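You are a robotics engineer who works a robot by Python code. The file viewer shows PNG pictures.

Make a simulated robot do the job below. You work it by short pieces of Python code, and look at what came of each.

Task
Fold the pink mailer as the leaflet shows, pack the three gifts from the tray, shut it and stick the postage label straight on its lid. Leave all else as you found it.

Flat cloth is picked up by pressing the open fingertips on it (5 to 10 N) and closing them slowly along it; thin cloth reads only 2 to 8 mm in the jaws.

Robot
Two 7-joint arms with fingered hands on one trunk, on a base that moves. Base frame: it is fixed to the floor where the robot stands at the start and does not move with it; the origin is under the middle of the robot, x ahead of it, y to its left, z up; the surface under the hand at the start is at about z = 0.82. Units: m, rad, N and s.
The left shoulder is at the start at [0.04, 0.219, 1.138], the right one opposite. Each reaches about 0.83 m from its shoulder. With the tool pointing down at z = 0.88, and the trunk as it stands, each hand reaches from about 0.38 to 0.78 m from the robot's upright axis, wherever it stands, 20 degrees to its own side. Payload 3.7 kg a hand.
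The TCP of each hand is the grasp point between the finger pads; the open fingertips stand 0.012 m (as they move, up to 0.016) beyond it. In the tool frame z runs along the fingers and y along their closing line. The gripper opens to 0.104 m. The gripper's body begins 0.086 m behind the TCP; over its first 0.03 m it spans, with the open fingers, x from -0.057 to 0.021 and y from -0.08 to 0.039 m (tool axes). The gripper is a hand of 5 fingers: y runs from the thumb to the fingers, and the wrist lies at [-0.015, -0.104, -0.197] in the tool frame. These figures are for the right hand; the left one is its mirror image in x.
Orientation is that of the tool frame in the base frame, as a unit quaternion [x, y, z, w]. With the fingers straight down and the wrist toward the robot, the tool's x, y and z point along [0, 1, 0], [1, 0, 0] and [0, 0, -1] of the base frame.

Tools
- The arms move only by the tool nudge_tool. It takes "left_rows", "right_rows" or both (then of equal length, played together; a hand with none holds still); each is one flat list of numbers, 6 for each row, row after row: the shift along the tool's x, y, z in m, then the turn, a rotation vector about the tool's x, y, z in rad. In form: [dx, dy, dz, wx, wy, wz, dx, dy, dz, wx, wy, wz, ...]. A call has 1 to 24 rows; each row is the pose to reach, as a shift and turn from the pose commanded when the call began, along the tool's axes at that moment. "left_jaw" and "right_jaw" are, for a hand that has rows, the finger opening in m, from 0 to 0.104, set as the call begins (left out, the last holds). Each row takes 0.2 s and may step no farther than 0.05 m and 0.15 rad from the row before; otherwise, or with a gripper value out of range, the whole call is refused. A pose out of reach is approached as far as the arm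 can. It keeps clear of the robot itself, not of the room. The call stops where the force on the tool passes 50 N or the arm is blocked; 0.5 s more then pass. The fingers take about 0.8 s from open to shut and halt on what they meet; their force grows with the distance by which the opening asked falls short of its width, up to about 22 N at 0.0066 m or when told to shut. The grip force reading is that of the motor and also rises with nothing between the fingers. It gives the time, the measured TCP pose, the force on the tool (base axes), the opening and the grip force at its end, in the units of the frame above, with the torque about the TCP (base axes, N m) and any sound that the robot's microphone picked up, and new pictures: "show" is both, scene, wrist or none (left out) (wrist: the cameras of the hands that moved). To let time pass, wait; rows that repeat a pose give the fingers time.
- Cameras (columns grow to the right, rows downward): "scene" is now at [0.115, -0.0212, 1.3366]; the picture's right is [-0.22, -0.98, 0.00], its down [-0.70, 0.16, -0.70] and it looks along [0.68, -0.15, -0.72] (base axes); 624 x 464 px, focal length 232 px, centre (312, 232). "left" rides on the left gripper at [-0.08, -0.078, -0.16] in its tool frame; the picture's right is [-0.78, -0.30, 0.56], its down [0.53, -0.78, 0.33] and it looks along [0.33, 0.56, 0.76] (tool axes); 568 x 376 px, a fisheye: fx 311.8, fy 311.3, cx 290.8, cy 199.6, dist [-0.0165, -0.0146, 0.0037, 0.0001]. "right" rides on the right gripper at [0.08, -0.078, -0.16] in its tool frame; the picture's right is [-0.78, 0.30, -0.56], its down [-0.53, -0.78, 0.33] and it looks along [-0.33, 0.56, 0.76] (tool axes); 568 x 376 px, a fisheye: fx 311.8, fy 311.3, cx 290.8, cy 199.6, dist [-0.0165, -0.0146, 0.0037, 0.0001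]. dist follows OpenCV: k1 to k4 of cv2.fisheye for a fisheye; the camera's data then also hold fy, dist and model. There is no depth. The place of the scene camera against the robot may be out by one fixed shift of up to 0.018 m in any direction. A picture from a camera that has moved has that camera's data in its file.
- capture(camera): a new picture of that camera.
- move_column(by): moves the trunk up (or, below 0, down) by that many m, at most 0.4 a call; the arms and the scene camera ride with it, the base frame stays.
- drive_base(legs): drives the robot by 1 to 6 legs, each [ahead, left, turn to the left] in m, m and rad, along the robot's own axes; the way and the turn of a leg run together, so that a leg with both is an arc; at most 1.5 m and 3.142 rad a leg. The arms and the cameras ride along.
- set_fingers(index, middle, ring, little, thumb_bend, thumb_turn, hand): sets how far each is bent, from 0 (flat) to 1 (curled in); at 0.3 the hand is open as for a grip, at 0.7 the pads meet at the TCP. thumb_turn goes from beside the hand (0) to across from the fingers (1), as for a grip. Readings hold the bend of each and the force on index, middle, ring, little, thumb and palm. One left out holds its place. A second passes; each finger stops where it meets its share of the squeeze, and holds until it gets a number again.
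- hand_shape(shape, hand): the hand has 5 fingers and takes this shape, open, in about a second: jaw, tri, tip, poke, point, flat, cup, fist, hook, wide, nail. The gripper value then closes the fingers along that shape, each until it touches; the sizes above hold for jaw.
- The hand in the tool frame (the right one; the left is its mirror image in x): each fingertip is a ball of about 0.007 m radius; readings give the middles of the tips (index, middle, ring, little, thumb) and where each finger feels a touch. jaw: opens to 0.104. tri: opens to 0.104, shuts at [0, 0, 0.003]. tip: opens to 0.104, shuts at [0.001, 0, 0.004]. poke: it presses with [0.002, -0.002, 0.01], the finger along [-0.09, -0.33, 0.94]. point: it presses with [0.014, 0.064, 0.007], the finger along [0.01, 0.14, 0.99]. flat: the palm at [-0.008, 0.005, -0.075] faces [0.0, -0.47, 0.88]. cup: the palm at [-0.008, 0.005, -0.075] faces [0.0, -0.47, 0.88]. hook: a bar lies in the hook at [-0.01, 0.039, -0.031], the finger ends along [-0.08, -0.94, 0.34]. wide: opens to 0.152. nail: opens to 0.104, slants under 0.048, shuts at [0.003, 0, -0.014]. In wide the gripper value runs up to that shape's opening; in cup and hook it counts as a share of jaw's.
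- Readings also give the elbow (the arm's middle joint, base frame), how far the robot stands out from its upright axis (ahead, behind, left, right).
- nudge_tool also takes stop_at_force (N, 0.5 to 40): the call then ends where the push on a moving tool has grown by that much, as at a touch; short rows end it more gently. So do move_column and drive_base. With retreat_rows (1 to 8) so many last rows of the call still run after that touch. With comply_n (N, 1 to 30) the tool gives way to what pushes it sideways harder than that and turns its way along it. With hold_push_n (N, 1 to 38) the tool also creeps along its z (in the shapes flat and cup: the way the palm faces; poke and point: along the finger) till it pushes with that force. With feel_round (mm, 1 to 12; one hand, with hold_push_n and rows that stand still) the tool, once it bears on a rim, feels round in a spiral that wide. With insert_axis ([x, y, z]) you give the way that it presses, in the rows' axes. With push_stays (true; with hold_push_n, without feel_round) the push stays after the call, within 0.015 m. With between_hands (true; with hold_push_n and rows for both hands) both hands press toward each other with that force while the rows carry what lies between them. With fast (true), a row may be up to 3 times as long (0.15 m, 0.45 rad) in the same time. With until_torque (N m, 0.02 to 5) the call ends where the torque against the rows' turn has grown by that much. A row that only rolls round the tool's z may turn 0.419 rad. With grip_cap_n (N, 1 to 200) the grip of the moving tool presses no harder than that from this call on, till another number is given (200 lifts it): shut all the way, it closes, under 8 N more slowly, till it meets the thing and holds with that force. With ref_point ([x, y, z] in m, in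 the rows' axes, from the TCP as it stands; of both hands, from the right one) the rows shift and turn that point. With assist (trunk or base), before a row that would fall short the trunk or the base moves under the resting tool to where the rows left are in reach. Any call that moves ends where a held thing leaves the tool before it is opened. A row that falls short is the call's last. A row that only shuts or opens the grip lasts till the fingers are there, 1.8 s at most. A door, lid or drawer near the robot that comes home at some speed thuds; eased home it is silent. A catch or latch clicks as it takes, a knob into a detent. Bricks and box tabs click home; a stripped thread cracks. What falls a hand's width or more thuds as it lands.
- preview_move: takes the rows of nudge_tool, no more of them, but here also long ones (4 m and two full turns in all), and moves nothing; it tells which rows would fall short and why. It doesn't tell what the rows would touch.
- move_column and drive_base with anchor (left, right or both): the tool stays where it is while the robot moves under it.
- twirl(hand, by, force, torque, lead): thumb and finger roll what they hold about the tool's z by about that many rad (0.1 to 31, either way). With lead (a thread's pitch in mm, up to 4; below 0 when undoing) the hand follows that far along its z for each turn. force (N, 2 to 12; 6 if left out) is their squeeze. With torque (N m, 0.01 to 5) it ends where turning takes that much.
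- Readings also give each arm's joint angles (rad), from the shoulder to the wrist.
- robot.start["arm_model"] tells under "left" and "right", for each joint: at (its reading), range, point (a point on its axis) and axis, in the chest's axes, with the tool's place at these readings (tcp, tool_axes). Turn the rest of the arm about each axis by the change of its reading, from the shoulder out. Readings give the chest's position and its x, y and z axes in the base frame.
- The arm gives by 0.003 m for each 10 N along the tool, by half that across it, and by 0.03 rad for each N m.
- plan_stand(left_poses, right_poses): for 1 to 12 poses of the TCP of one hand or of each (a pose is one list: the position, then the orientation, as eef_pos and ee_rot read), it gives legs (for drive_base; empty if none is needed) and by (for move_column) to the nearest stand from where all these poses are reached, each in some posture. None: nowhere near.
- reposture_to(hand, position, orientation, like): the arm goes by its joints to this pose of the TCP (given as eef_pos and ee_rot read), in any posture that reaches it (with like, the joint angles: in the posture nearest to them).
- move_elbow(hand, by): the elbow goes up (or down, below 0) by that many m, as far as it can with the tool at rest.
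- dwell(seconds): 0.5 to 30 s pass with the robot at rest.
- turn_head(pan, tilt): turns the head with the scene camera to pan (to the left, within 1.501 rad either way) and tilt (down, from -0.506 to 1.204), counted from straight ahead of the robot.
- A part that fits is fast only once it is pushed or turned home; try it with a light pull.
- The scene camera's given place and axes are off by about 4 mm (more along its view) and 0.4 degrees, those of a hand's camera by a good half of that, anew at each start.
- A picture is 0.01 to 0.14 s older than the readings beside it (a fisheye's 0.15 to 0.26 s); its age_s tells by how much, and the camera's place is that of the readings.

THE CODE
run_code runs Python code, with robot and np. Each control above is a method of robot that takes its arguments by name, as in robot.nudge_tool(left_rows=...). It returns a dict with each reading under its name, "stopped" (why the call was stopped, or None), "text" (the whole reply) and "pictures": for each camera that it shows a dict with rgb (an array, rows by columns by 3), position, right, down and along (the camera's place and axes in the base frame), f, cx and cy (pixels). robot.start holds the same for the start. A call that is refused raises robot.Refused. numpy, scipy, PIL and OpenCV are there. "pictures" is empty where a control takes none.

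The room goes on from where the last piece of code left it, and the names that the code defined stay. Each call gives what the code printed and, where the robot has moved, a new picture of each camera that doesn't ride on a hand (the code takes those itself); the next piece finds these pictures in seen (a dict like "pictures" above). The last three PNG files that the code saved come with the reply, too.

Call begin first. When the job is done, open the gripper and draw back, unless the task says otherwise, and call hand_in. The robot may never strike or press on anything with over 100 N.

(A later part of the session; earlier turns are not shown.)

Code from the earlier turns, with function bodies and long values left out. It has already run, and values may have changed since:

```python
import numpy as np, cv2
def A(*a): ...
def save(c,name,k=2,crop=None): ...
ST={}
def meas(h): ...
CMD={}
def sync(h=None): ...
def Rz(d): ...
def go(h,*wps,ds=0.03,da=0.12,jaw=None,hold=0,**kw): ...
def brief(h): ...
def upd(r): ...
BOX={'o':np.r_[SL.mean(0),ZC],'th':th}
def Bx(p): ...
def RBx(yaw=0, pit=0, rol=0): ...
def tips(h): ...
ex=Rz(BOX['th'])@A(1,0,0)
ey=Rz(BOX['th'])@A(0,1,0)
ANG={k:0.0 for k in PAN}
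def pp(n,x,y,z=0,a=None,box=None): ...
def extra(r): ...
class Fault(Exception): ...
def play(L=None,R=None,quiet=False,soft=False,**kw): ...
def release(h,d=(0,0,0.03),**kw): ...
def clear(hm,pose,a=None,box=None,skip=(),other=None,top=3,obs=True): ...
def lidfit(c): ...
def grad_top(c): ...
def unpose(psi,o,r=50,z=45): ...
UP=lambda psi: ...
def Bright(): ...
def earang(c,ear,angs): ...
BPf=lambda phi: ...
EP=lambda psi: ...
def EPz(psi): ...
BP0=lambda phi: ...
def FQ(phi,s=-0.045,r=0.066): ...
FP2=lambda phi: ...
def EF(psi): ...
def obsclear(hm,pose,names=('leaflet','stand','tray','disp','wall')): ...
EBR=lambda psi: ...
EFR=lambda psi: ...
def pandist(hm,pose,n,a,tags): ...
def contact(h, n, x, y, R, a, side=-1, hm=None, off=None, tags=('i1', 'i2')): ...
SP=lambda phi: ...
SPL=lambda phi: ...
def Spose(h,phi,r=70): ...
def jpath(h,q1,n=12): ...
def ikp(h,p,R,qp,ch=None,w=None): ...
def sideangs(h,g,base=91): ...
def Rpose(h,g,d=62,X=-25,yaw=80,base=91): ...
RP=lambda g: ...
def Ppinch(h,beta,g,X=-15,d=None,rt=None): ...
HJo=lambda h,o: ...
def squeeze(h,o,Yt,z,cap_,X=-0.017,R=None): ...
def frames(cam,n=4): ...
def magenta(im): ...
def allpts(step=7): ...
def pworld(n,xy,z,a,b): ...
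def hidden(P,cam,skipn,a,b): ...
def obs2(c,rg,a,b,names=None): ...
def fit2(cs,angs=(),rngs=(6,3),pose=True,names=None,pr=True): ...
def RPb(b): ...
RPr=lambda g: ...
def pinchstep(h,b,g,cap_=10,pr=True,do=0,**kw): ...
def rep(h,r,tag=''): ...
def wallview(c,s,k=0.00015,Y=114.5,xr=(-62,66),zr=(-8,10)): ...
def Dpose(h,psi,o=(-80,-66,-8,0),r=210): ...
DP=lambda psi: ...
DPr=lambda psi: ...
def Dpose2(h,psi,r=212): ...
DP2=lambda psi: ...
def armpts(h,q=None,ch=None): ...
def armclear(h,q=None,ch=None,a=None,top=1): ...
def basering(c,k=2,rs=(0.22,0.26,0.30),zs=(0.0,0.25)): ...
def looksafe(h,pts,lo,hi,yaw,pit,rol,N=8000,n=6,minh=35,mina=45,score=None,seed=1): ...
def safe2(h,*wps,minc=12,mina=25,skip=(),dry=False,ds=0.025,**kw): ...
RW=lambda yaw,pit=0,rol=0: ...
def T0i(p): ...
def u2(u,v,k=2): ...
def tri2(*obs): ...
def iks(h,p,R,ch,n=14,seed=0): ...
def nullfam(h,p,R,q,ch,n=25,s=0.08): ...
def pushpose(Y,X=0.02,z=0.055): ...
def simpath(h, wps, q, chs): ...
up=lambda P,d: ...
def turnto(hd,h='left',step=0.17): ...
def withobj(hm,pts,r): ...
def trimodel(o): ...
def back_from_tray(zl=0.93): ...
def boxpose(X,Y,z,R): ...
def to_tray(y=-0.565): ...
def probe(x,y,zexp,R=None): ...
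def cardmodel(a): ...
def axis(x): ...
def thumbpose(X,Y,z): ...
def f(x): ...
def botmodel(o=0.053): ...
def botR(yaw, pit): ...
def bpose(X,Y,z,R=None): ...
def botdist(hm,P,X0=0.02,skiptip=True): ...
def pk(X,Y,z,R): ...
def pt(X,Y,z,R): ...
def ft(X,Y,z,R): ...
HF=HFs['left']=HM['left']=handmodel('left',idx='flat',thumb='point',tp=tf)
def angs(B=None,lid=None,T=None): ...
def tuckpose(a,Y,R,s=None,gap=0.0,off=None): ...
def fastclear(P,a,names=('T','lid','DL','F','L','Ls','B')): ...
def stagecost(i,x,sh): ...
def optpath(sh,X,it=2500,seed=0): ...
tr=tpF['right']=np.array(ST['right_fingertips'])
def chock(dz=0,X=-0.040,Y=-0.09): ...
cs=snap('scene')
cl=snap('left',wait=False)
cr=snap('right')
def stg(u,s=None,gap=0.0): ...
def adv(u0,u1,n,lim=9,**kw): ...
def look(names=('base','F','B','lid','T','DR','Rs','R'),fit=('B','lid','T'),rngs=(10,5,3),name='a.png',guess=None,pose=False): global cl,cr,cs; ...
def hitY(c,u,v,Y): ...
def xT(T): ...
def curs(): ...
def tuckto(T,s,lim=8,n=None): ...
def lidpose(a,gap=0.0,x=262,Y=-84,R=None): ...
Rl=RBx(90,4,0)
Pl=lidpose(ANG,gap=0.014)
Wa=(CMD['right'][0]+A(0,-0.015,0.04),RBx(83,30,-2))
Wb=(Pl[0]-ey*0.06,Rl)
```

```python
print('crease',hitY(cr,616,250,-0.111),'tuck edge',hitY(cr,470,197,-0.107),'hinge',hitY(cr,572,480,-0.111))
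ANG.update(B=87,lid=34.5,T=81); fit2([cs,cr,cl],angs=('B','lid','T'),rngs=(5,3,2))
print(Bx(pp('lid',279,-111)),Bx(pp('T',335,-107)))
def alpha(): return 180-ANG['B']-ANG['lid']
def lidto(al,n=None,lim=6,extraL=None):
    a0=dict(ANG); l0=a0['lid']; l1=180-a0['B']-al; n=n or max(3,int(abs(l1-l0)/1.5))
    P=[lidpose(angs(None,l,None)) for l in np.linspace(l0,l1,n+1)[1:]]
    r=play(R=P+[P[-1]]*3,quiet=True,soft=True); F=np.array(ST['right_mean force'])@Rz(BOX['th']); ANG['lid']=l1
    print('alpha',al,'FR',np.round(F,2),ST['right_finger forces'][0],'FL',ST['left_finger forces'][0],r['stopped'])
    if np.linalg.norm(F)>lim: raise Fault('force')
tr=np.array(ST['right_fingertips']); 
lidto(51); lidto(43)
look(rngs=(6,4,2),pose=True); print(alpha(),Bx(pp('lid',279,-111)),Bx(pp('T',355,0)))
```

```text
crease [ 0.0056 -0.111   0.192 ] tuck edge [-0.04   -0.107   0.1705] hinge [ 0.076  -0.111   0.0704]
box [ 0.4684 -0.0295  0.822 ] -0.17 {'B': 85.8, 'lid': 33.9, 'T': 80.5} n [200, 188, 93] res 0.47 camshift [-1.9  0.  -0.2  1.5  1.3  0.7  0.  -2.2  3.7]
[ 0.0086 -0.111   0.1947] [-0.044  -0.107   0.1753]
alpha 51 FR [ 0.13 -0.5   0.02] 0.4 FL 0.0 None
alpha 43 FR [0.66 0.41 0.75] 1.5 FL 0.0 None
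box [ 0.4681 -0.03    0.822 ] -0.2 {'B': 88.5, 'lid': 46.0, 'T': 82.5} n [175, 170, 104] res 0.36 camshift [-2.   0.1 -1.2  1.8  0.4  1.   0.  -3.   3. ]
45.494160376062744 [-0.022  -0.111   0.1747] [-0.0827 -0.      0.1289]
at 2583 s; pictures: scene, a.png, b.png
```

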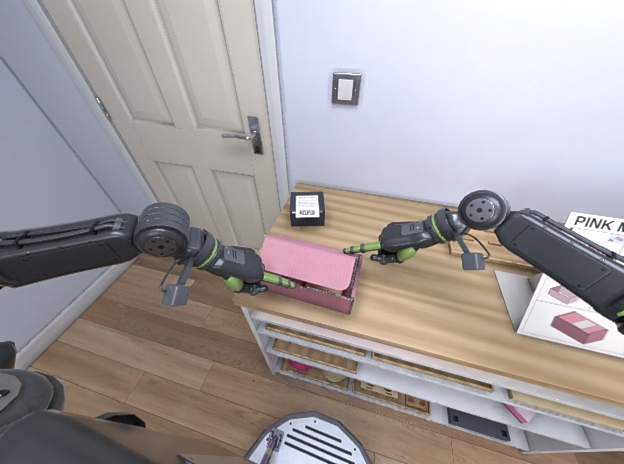

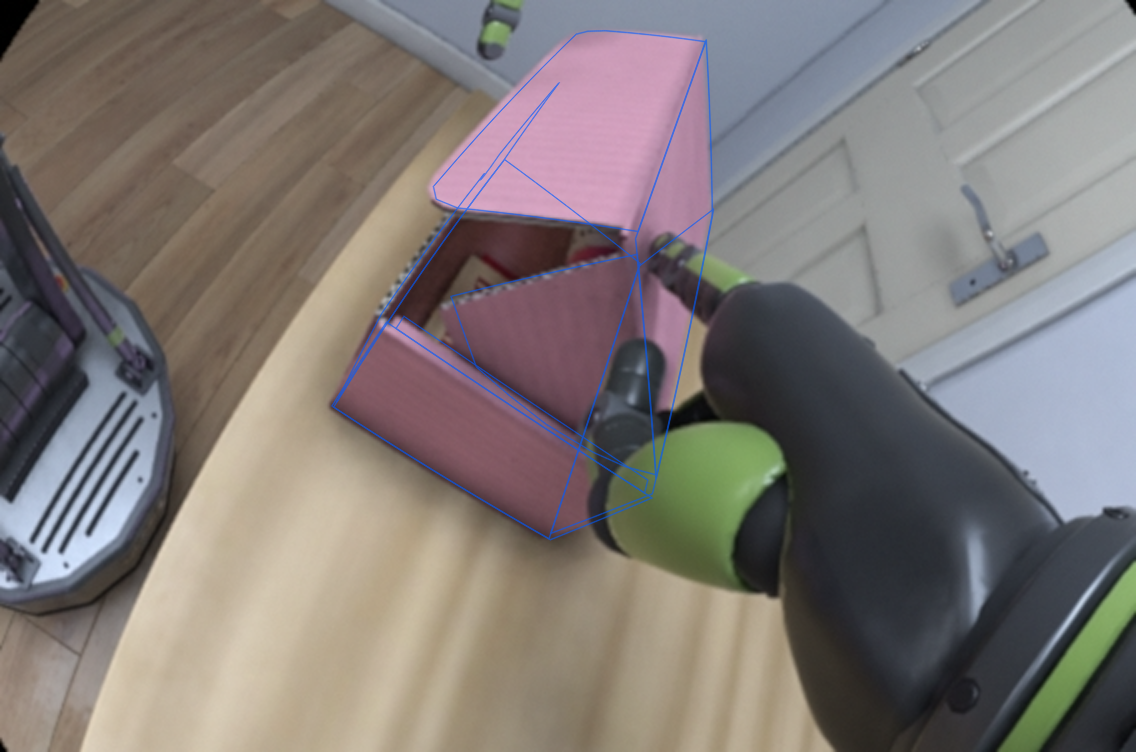

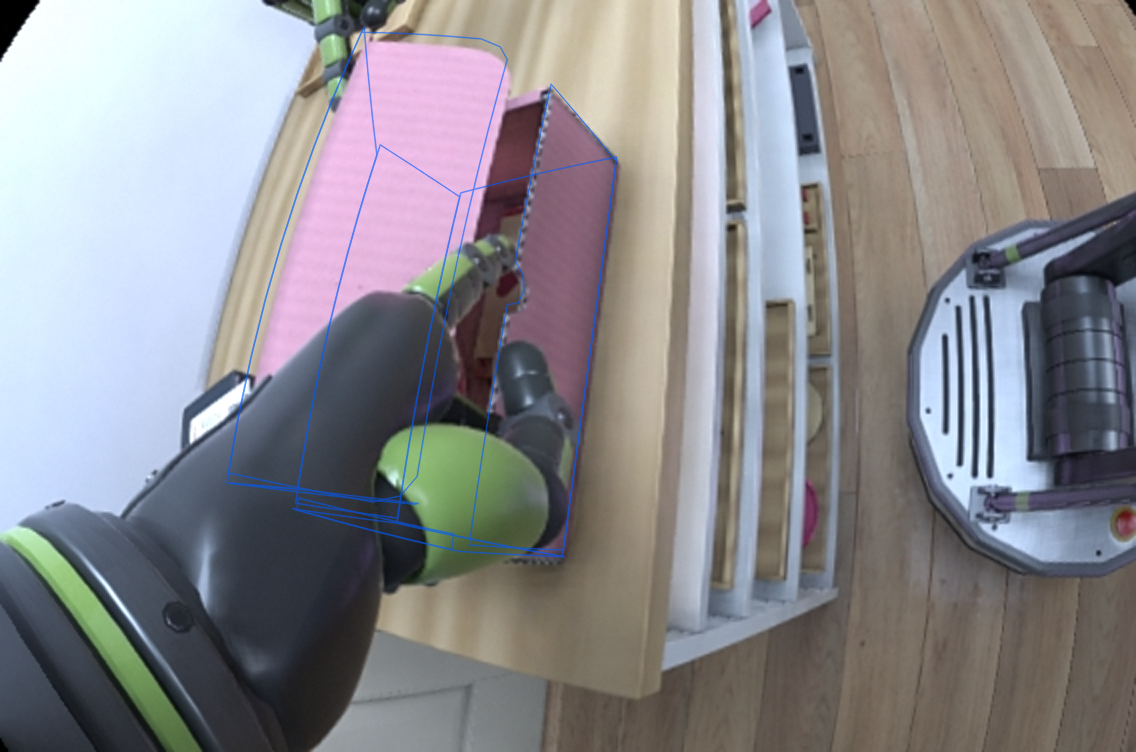

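```python
ANG['lid']+=1.0; ANG['T']=81.5
def tp_(a,s,gap=0.0):
    x=xT(a['T']+a['lid']+a['B']-133); return tuckpose(a,x[3],RBx(*x[:3]),s=s,gap=gap)
Pa=tp_(ANG,46,0.03); 
safe2('left',(CMD['left'][0]+A(-0.005,0,0.045),Pa[1]),Pa,tp_(ANG,46,0.008),minc=5)
a0=dict(ANG)
def both(tg,s0,s1,n,lim=7,right=True):
    a0=dict(ANG); L=[];Rr=[]
    for t in np.linspace(0,1,n+1)[1:]:
        a={k:a0[k]+(tg.get(k,a0[k])-a0[k])*t for k in a0}; L.append(tp_(a,s0+(s1-s0)*t)); Rr.append(lidpose(a))
    r=play(L=L+[L[-1]]*3,R=(Rr+[Rr[-1]]*3) if right else None,quiet=True,soft=True); ANG.update(tg)
    FL=np.array(ST['left_mean force'])@Rz(BOX['th']); FR=np.array(ST['right_mean force'])@Rz(BOX['th'])
    print(tg,'FL',np.round(FL,2),ST['left_finger forces'][0],'FR',np.round(FR,2),ST['right_finger forces'][0],r['stopped'])
    if max(np.linalg.norm(FL),np.linalg.norm(FR))>lim: raise Fault('force')
go('left',tp_(ANG,46,0.001),ds=0.002,quiet=True)
both({'T':92},46,46,5,right=False); both({'T':102},46,46,5,right=False)
look(rngs=(6,4,2),pose=True); print(alpha(),Bx(pp('lid',279,-111)),Bx(pp('T',355,0)),curs())
```

```text
ok hand (8.0, 'i2', 'T') arm planned (173.3, 'fore', 'lid') now (176.4, 'fore', 'lid')
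{'T': 92} FL [-1.11  0.27  0.99] 0.7 FR [0.07 0.16 0.23] 0.2 None
{'T': 102} FL [-2.08 -0.82  1.44] 1.9 FR [ 0.14 -0.14  0.4 ] 0.0 None
box [ 0.4669 -0.0299  0.822 ] -0.26 {'B': 91.3, 'lid': 41.2, 'T': 106.2} n [181, 147, 140] res 0.43 camshift [-2.2  0.  -2.8  0.8  1.7  0.4  0.  -1.9  2.2]
47.55153357521526 [-0.0226 -0.111   0.1779] [-0.062  0.     0.113] (np.float64(49.54512930627652), np.float64(-7.652115536721449))
at 2592 s; pictures: scene, a.png, b.png
```

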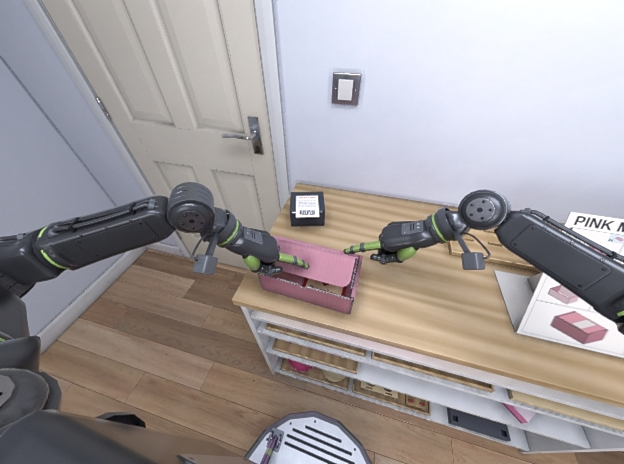

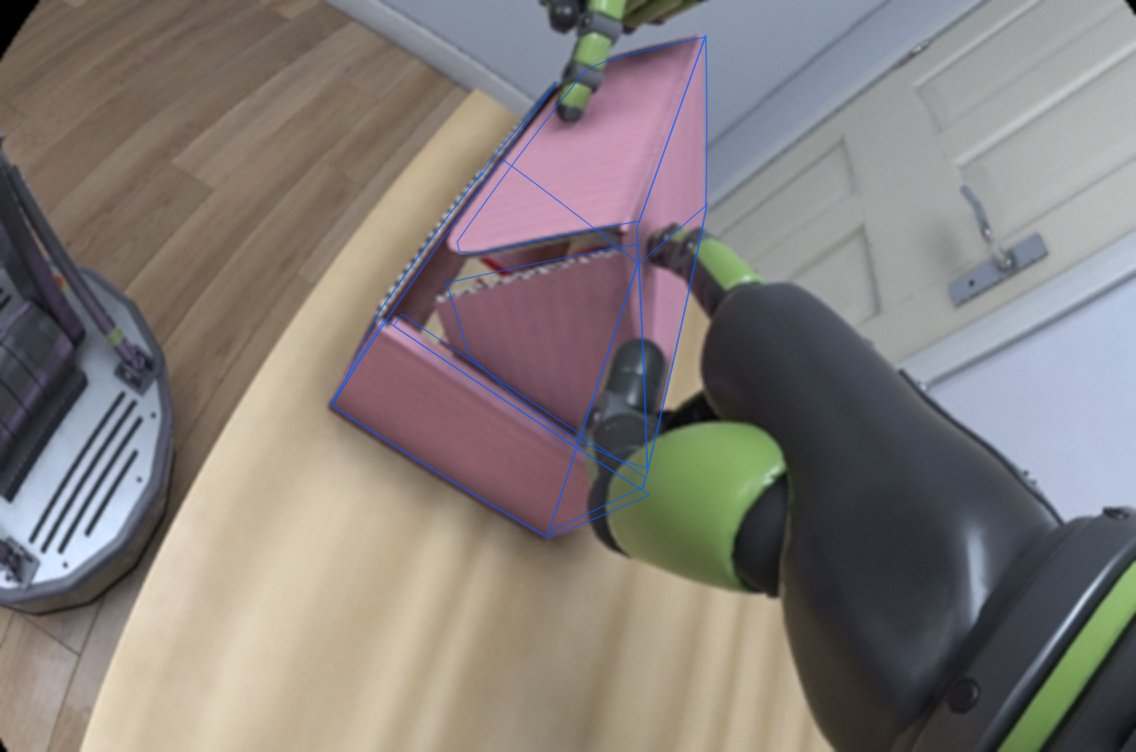

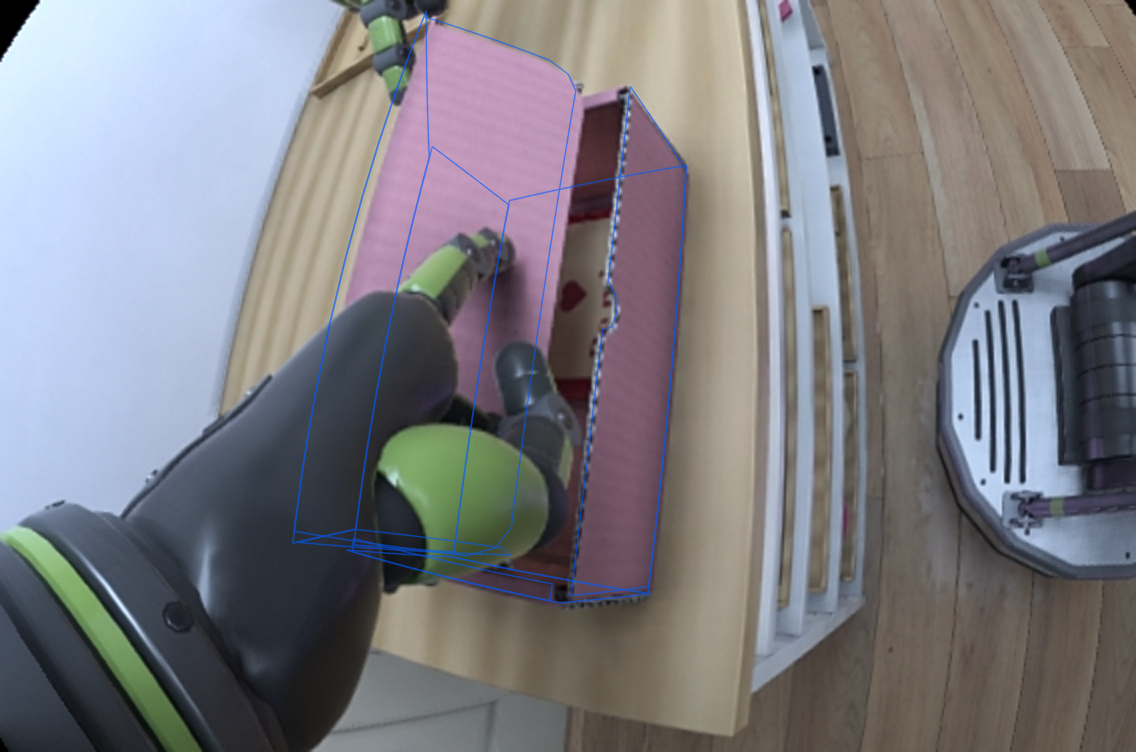

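```python
ANG.update(B=89,lid=45.6,T=103); print(Bx(pp('lid',279,-111)),Bx(pp('T',355,0)),curs(),(meas('right')[0]-lidpose(ANG)[0])@Rz(BOX['th']),(meas('left')[0]-tp_(ANG,47)[0])@Rz(BOX['th']))
both({'lid':50,'T':105.5},47,46,5); both({'lid':54.5,'T':106},46,45,5)
look(fit=None); print(alpha(),Bx(pp('lid',279,-111)),Bx(pp('T',355,0)),curs()); save(cs,'c.png',k=7,crop=(245,215,385,325))
```

```text
[-0.0228 -0.111   0.1746] [-0.0636 -0.      0.1104] (np.float64(46.69125048503366), np.float64(-8.257149175878446)) [ 0.0011  0.001  -0.001 ] [ 0.0011 -0.0014 -0.0007]
{'lid': 50, 'T': 105.5} FL [-2.33  0.48  0.35] 2.8 FR [0.74 0.65 1.43] 0.8 None
{'lid': 54.5, 'T': 106} FL [-1.8   0.21  0.61] 2.0 FR [1.39 0.59 1.1 ] 0.3 None
36.5 [-0.0361 -0.111   0.1593] [-0.0627  0.      0.0881] (np.float64(45.309086055198975), np.float64(-8.407625272454403))
at 2598 s; pictures: scene, a.png, b.png, c.png
```

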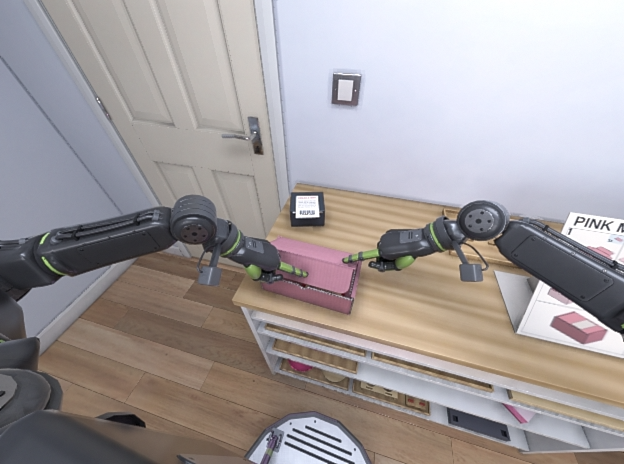

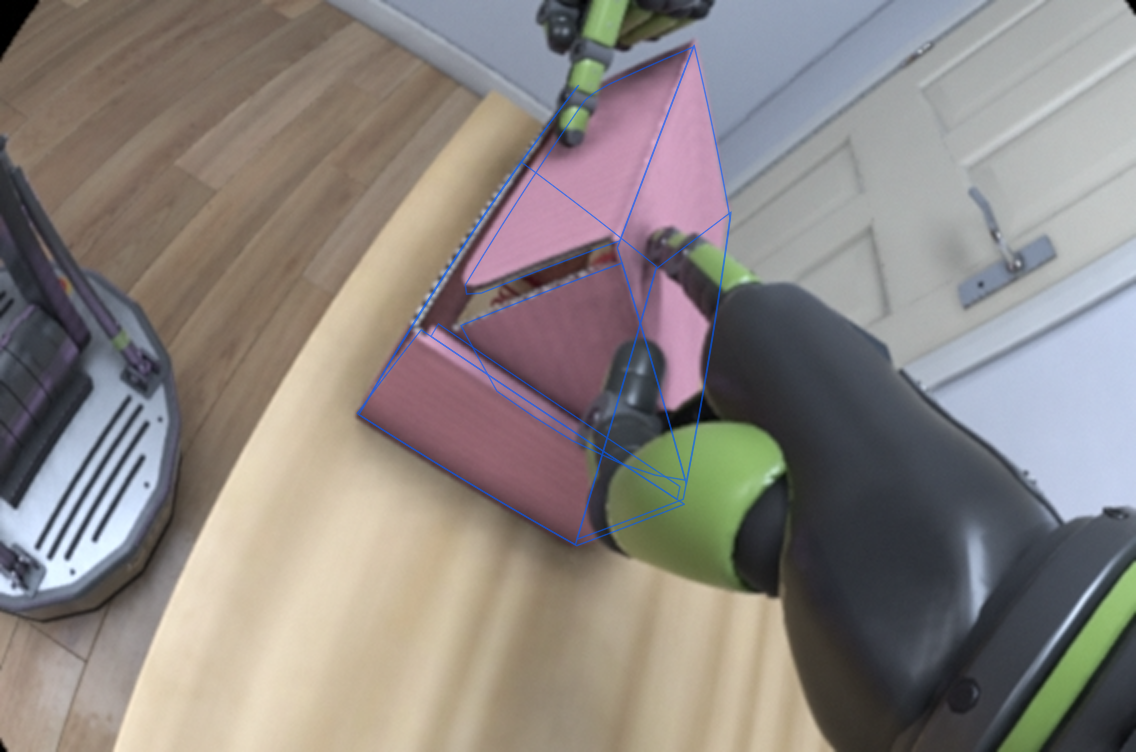

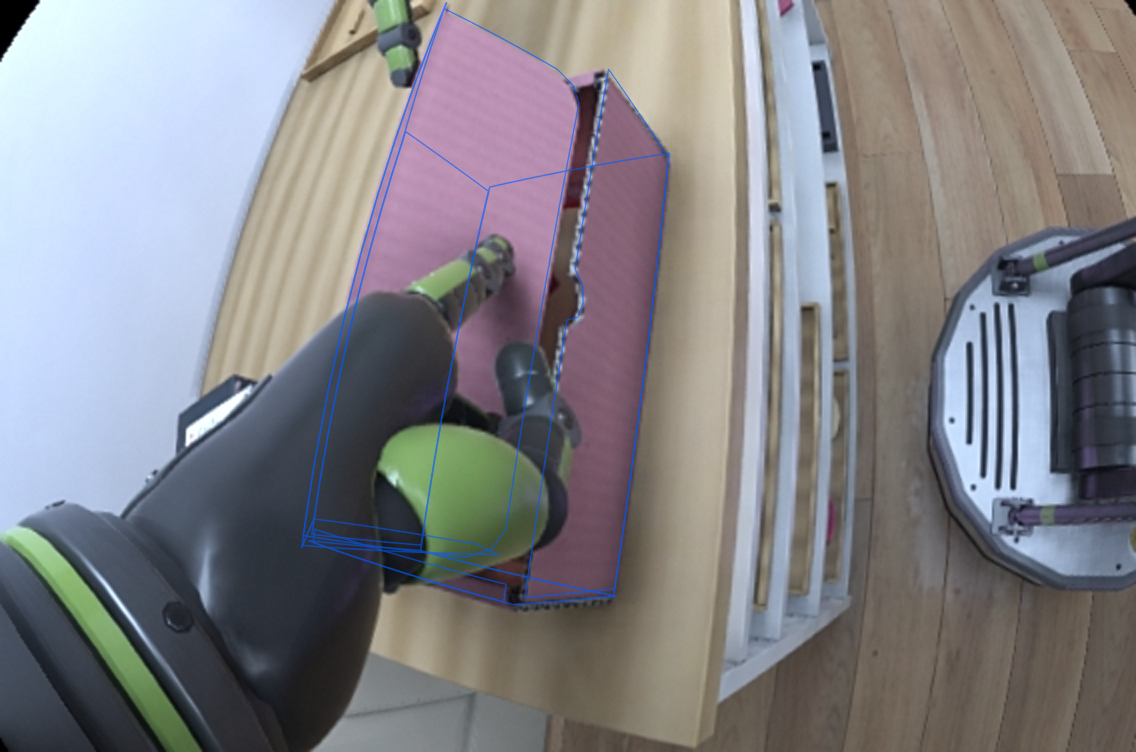

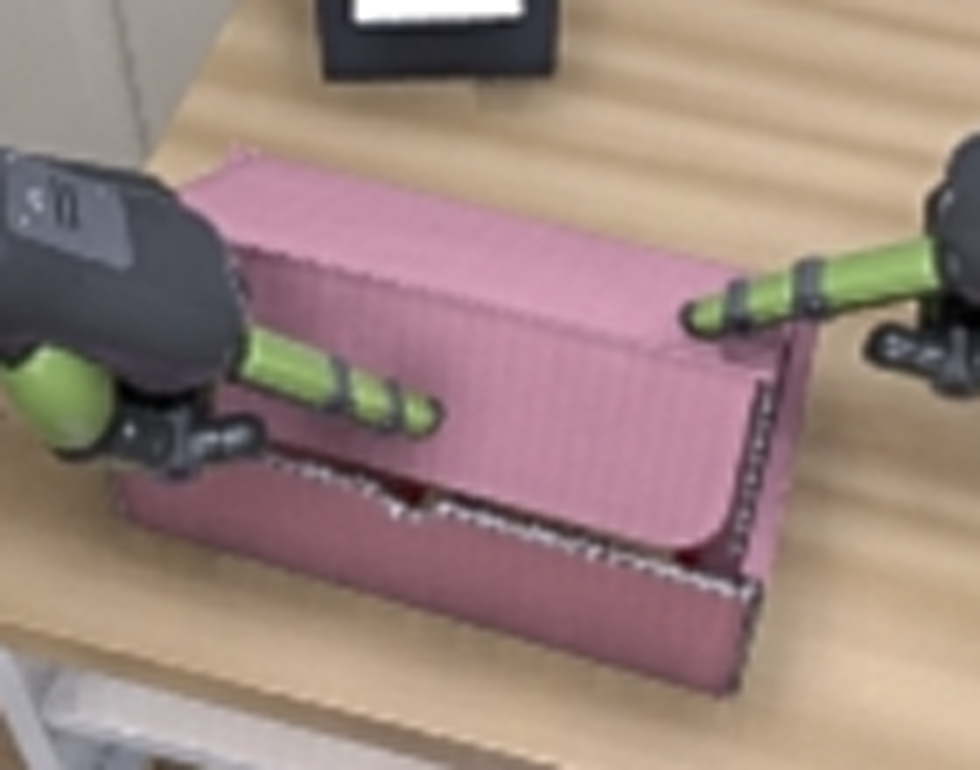

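```python
for l,T,s in((60,105.5,43),(65,102.5,38)):
    a=angs(None,l,T); print(Bx(pp('T',355,0,0,a)),clear(HF,tp_(a,s),a,top=2,skip=[('i','T')]))
both({'lid':60,'T':105.5},45,43,6)
both({'lid':65,'T':102.5},43,38,6)
look(fit=None); print(alpha(),Bx(pp('T',355,0)),curs()); save(cs,'c.png',k=7,crop=(245,215,385,325))
```

```text
[-0.0633 -0.      0.0757] [(11.7, 'l0', 'T'), (14.5, 'l0', 'lid')]
[-0.0662 -0.      0.0651] [(10.7, 'l0', 'T'), (12.7, 'l0', 'lid')]
{'lid': 60, 'T': 105.5} FL [-1.39  0.04  0.91] 1.9 FR [0.66 0.24 0.77] 2.2 None
{'lid': 65, 'T': 102.5} FL [-0.18 -0.    0.32] 0.0 FR [ 0.55 -0.09  0.78] 2.2 None
26 [-0.0662 -0.      0.0651] (np.float64(37.69925454721067), np.float64(-9.468539924285391))
at 2603 s; pictures: scene, a.png, b.png, c.png
```

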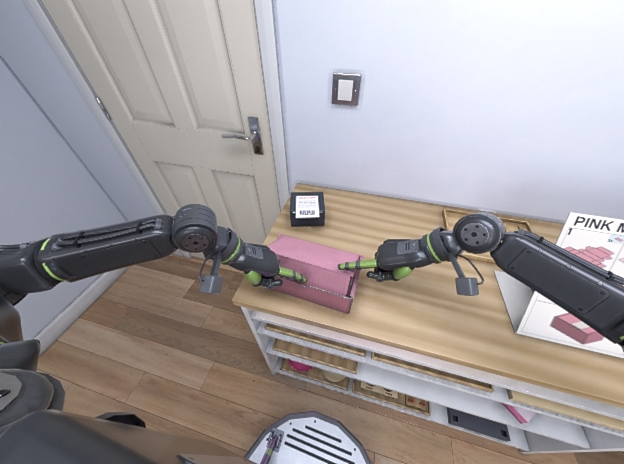

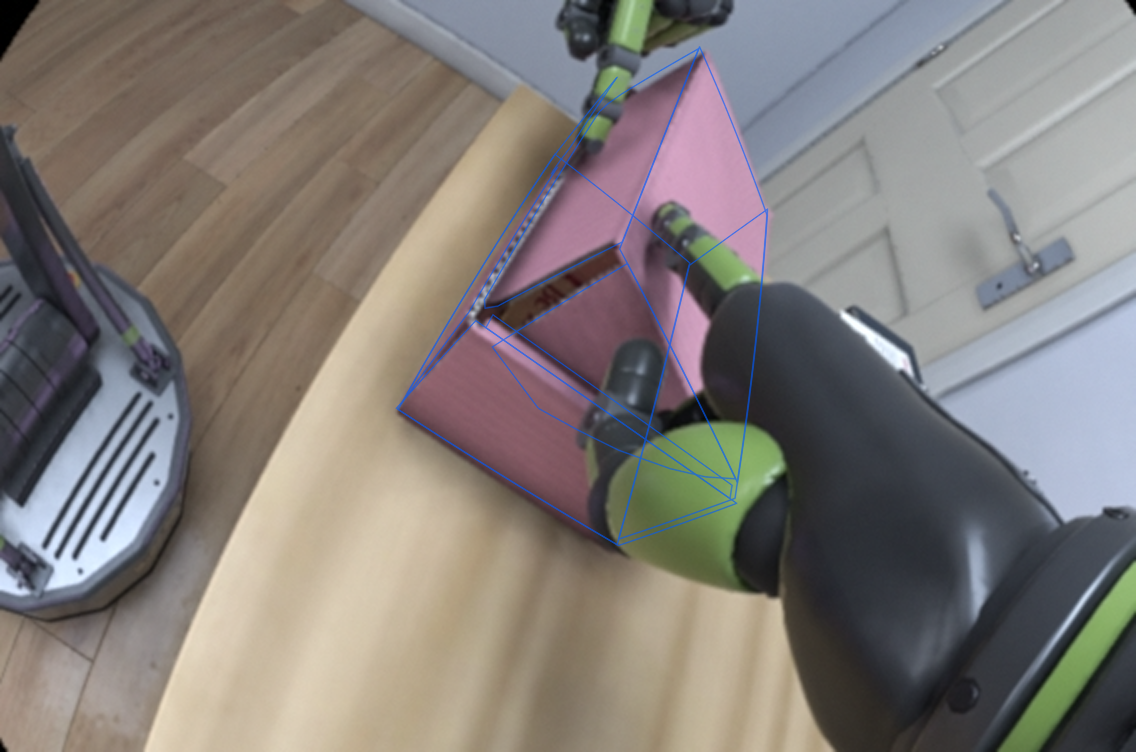

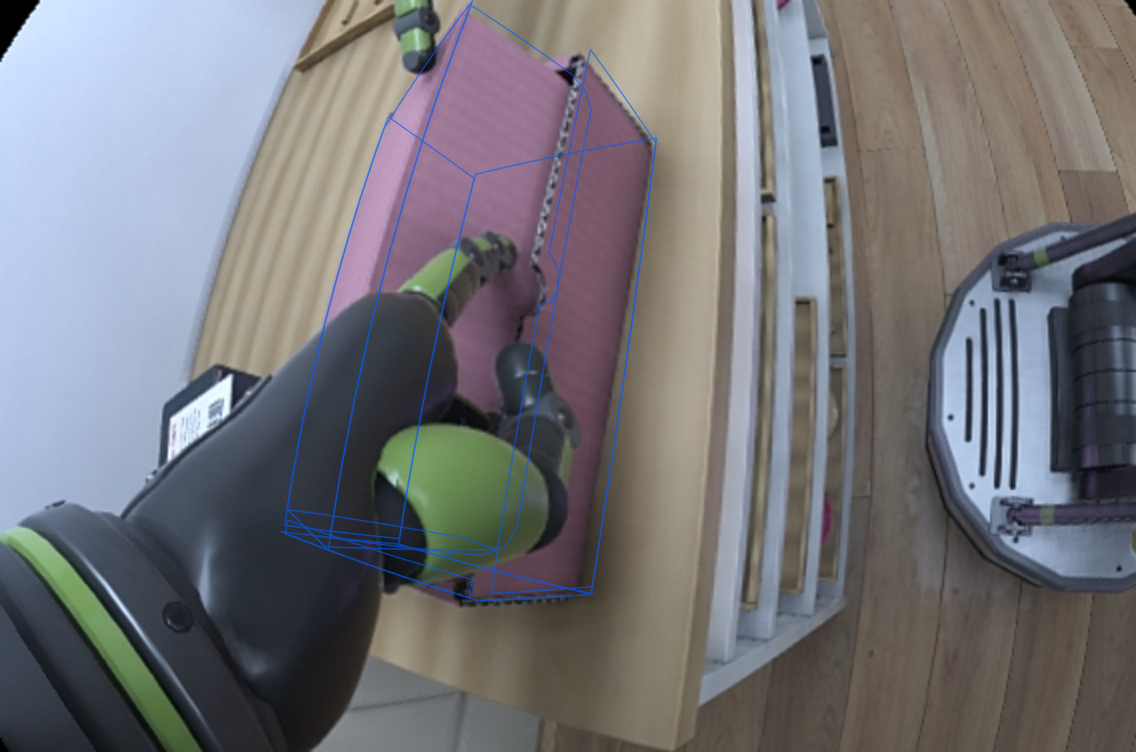

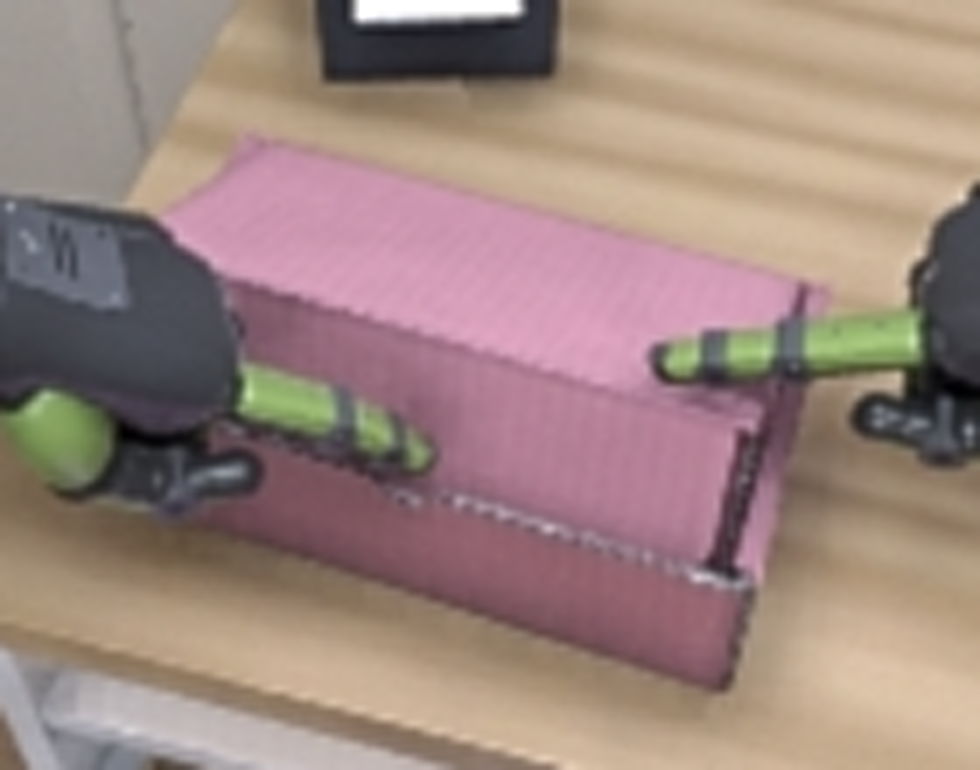

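```python
sync('left'); go('left',CMD['left'][0]-ex*0.04+A(0,0,0.02)+ey*0.01,ds=0.005,quiet=True,soft=True)
look(fit=('B','lid','T','F'),rngs=(8,5,3),pose=True); print(alpha())
d0=CMD['right'][0]-lidpose(ANG)[0]; print(d0@Rz(BOX['th']))
def lidto(al,n=None,lim=8,x=262):
    a0=dict(ANG); l0=a0['lid']; l1=180-a0['B']-al; n=n or max(3,int(abs(l1-l0)/1.2)); d0=CMD['right'][0]-lidpose(a0,x=x)[0]
    P=[]
    for t in np.linspace(0,1,n+1)[1:]:
        p,R=lidpose(angs(None,l0+(l1-l0)*t,None),x=x); P.append((p+d0*(1-t),R))
    r=play(R=P+[P[-1]]*3,quiet=True,soft=True); F=np.array(ST['right_mean force'])@Rz(BOX['th']); ANG['lid']=l1
    print('alpha',al,'FR',np.round(F,2),ST['right_finger forces'][0],Bx(tips('right')[0]),r['stopped'],r.get('sound'))
    if np.linalg.norm(F)>lim: raise Fault('force')
lidto(18); lidto(10)
look(fit=None,guess=angs(None,None,95)); save(cs,'c.png',k=7,crop=(245,215,385,325))
```

```text
box [ 0.4729 -0.0295  0.822 ] -2.17 {'B': 91.2, 'lid': 63.9, 'T': 106.4, 'F': 86.5} n [229, 155, 152] res 0.46 camshift [-1.  -0.  -3.   2.4  2.8 -0.4 -0.  -1.1  3.2]
24.93713815895694
[ 0.001  -0.0016  0.0018]
alpha 18 FR [ 0.18 -0.08  0.58] 0.3 [-0.0403 -0.0853  0.1219] None None
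alpha 10 FR [0.28 0.58 1.07] 0.0 [-0.0422 -0.0853  0.1047] None None
at 2611 s; pictures: scene, a.png, b.png, c.png
```

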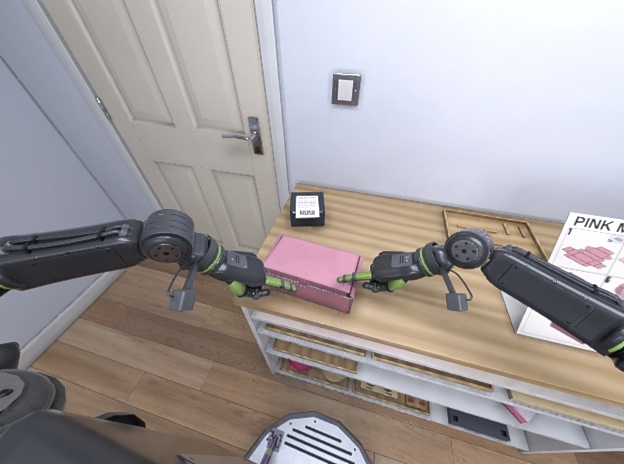

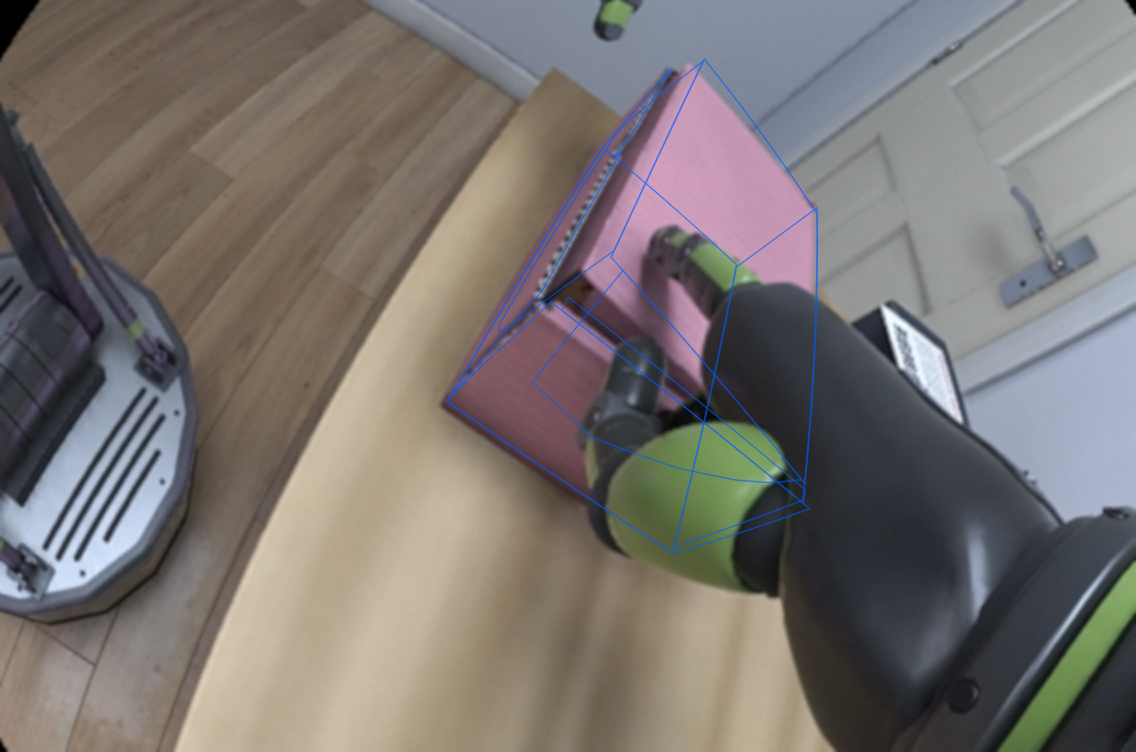

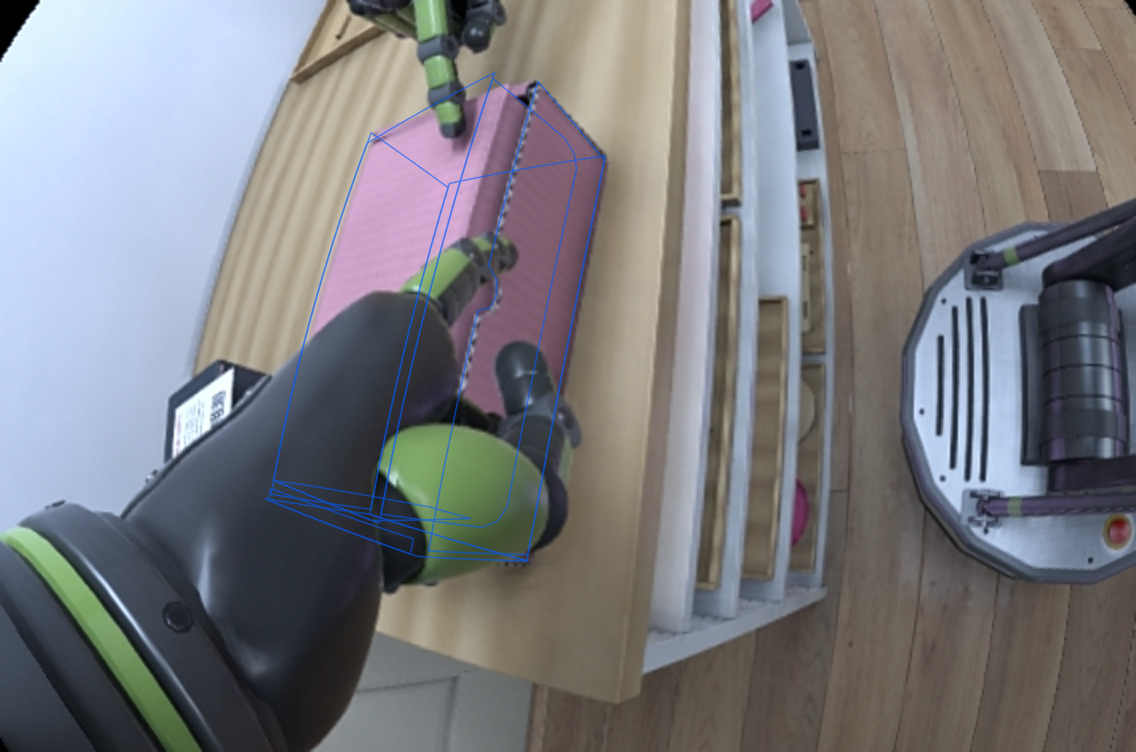

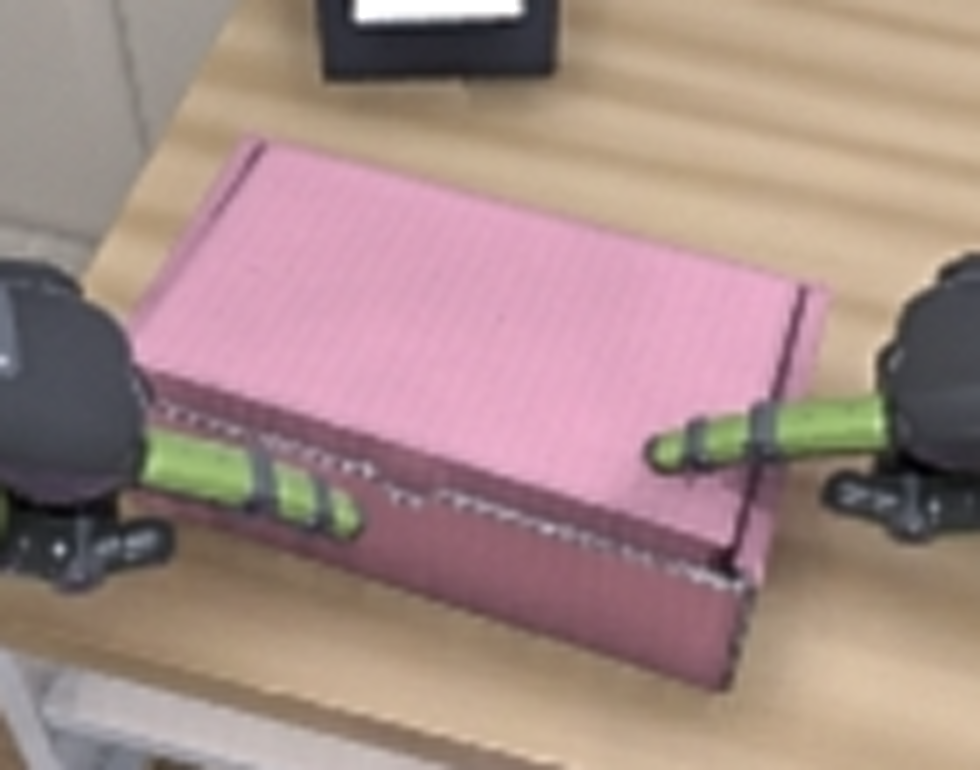

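```python
sync('right')
for dz in(0.006,0.005,0.004,0.003):
    r=go('right',CMD['right'][0]-A(0,0,dz),ds=0.0015,hold=3,stop_at_force=4,quiet=True,soft=True)
    print(Bx(tips('right')[0]),np.round(ST['right_mean force'],2),ST['right_contact_force'],ST['right_finger forces'][0],r['stopped'],[e for e in extra(r) if not e.startswith('right:')])
    if r['stopped']: break
look(fit=None,guess=angs(90,90,90)); save(cs,'c.png',k=7,crop=(245,215,385,325))
```

```text
[-0.045  -0.083   0.1038] [ 0.29 -0.06  0.78] [0.6, 0.3, -0.2] 0.0 None []
[-0.0436 -0.0829  0.0974] [ 0.04 -0.31  0.47] [-0.9, 0.2, -0.5] 0.0 None []
[-0.044  -0.0855  0.0914] [0.39 0.21 1.47] [0.2, 0.9, 1.3] 0.0 None []
[-0.0449 -0.0833  0.0915] [-0.17 -0.06  0.55] [0.0, 0.6, 0.1] 0.1 None []
at 2619 s; pictures: scene, a.png, b.png, c.png
```

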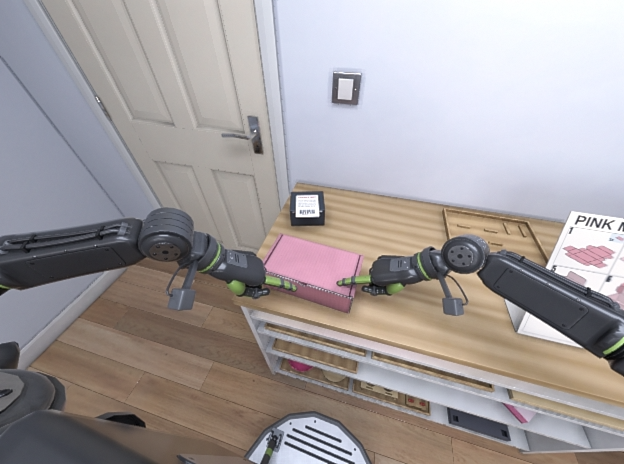

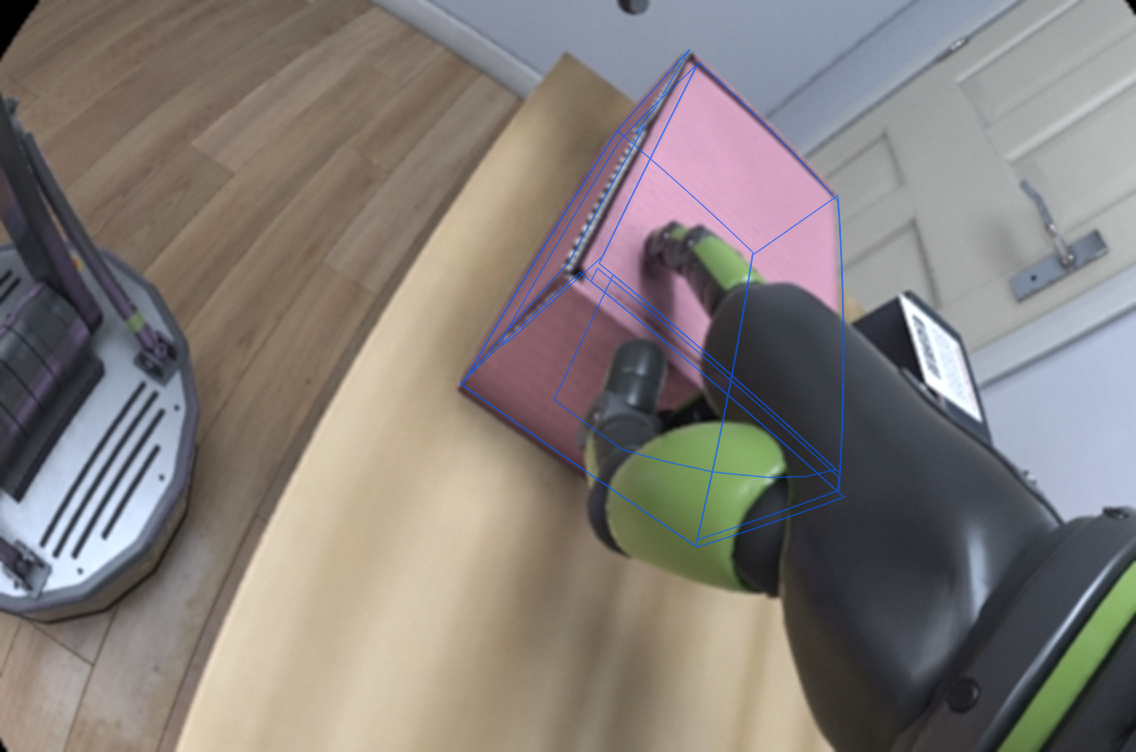

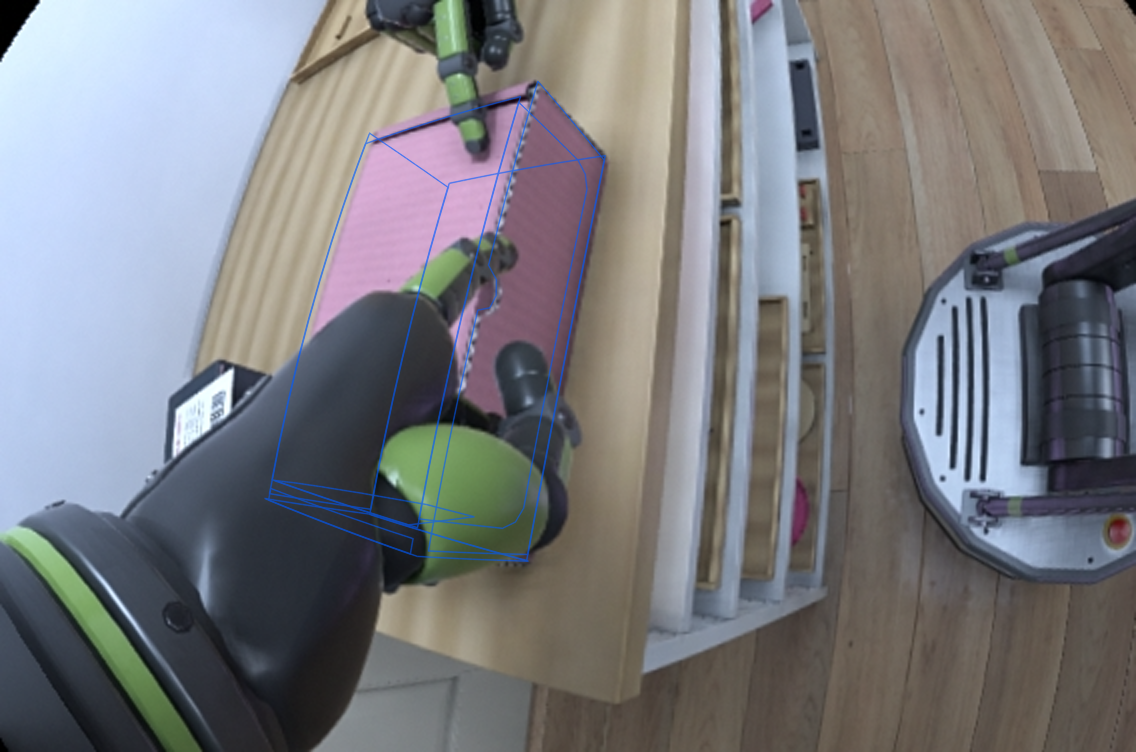

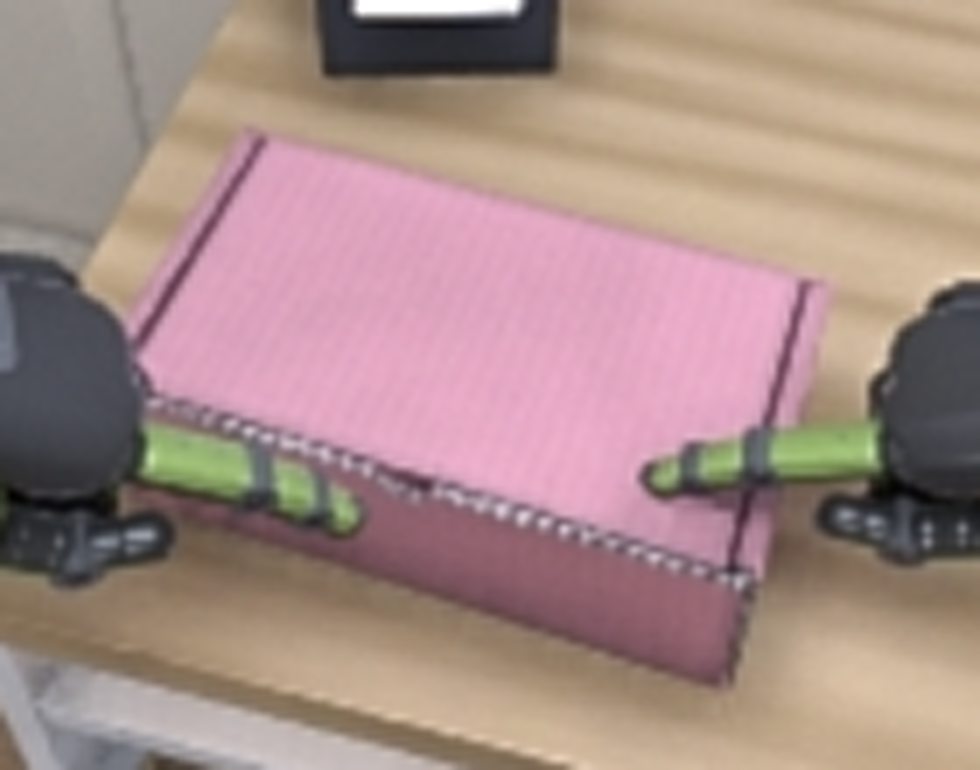

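```python
import inspect
print(meas('right'),meas('left'))
print(CMD)
```

```text
(array([ 0.4377, -0.2086,  0.8794]), array([[-1.    , -0.0039, -0.0021],
       [-0.0041,  0.9979,  0.064 ],
       [ 0.0019,  0.064 , -0.9979]])) (array([0.3133, 0.0648, 0.9336]), array([[ 0.8175,  0.5697, -0.0849],
       [ 0.5759, -0.811 ,  0.1029],
       [-0.0102, -0.133 , -0.9911]]))
{'left': (array([0.3137, 0.0661, 0.9341]), array([[ 0.8175,  0.5697, -0.0849],
       [ 0.5759, -0.811 ,  0.1029],
       [-0.0102, -0.133 , -0.9911]])), 'right': (array([ 0.4387, -0.2072,  0.8784]), array([[-1.    , -0.0039, -0.0021],
       [-0.0041,  0.9979,  0.064 ],
       [ 0.0019,  0.064 , -0.9979]]))}
at 2619 s; pictures: none, as the robot has not moved
```

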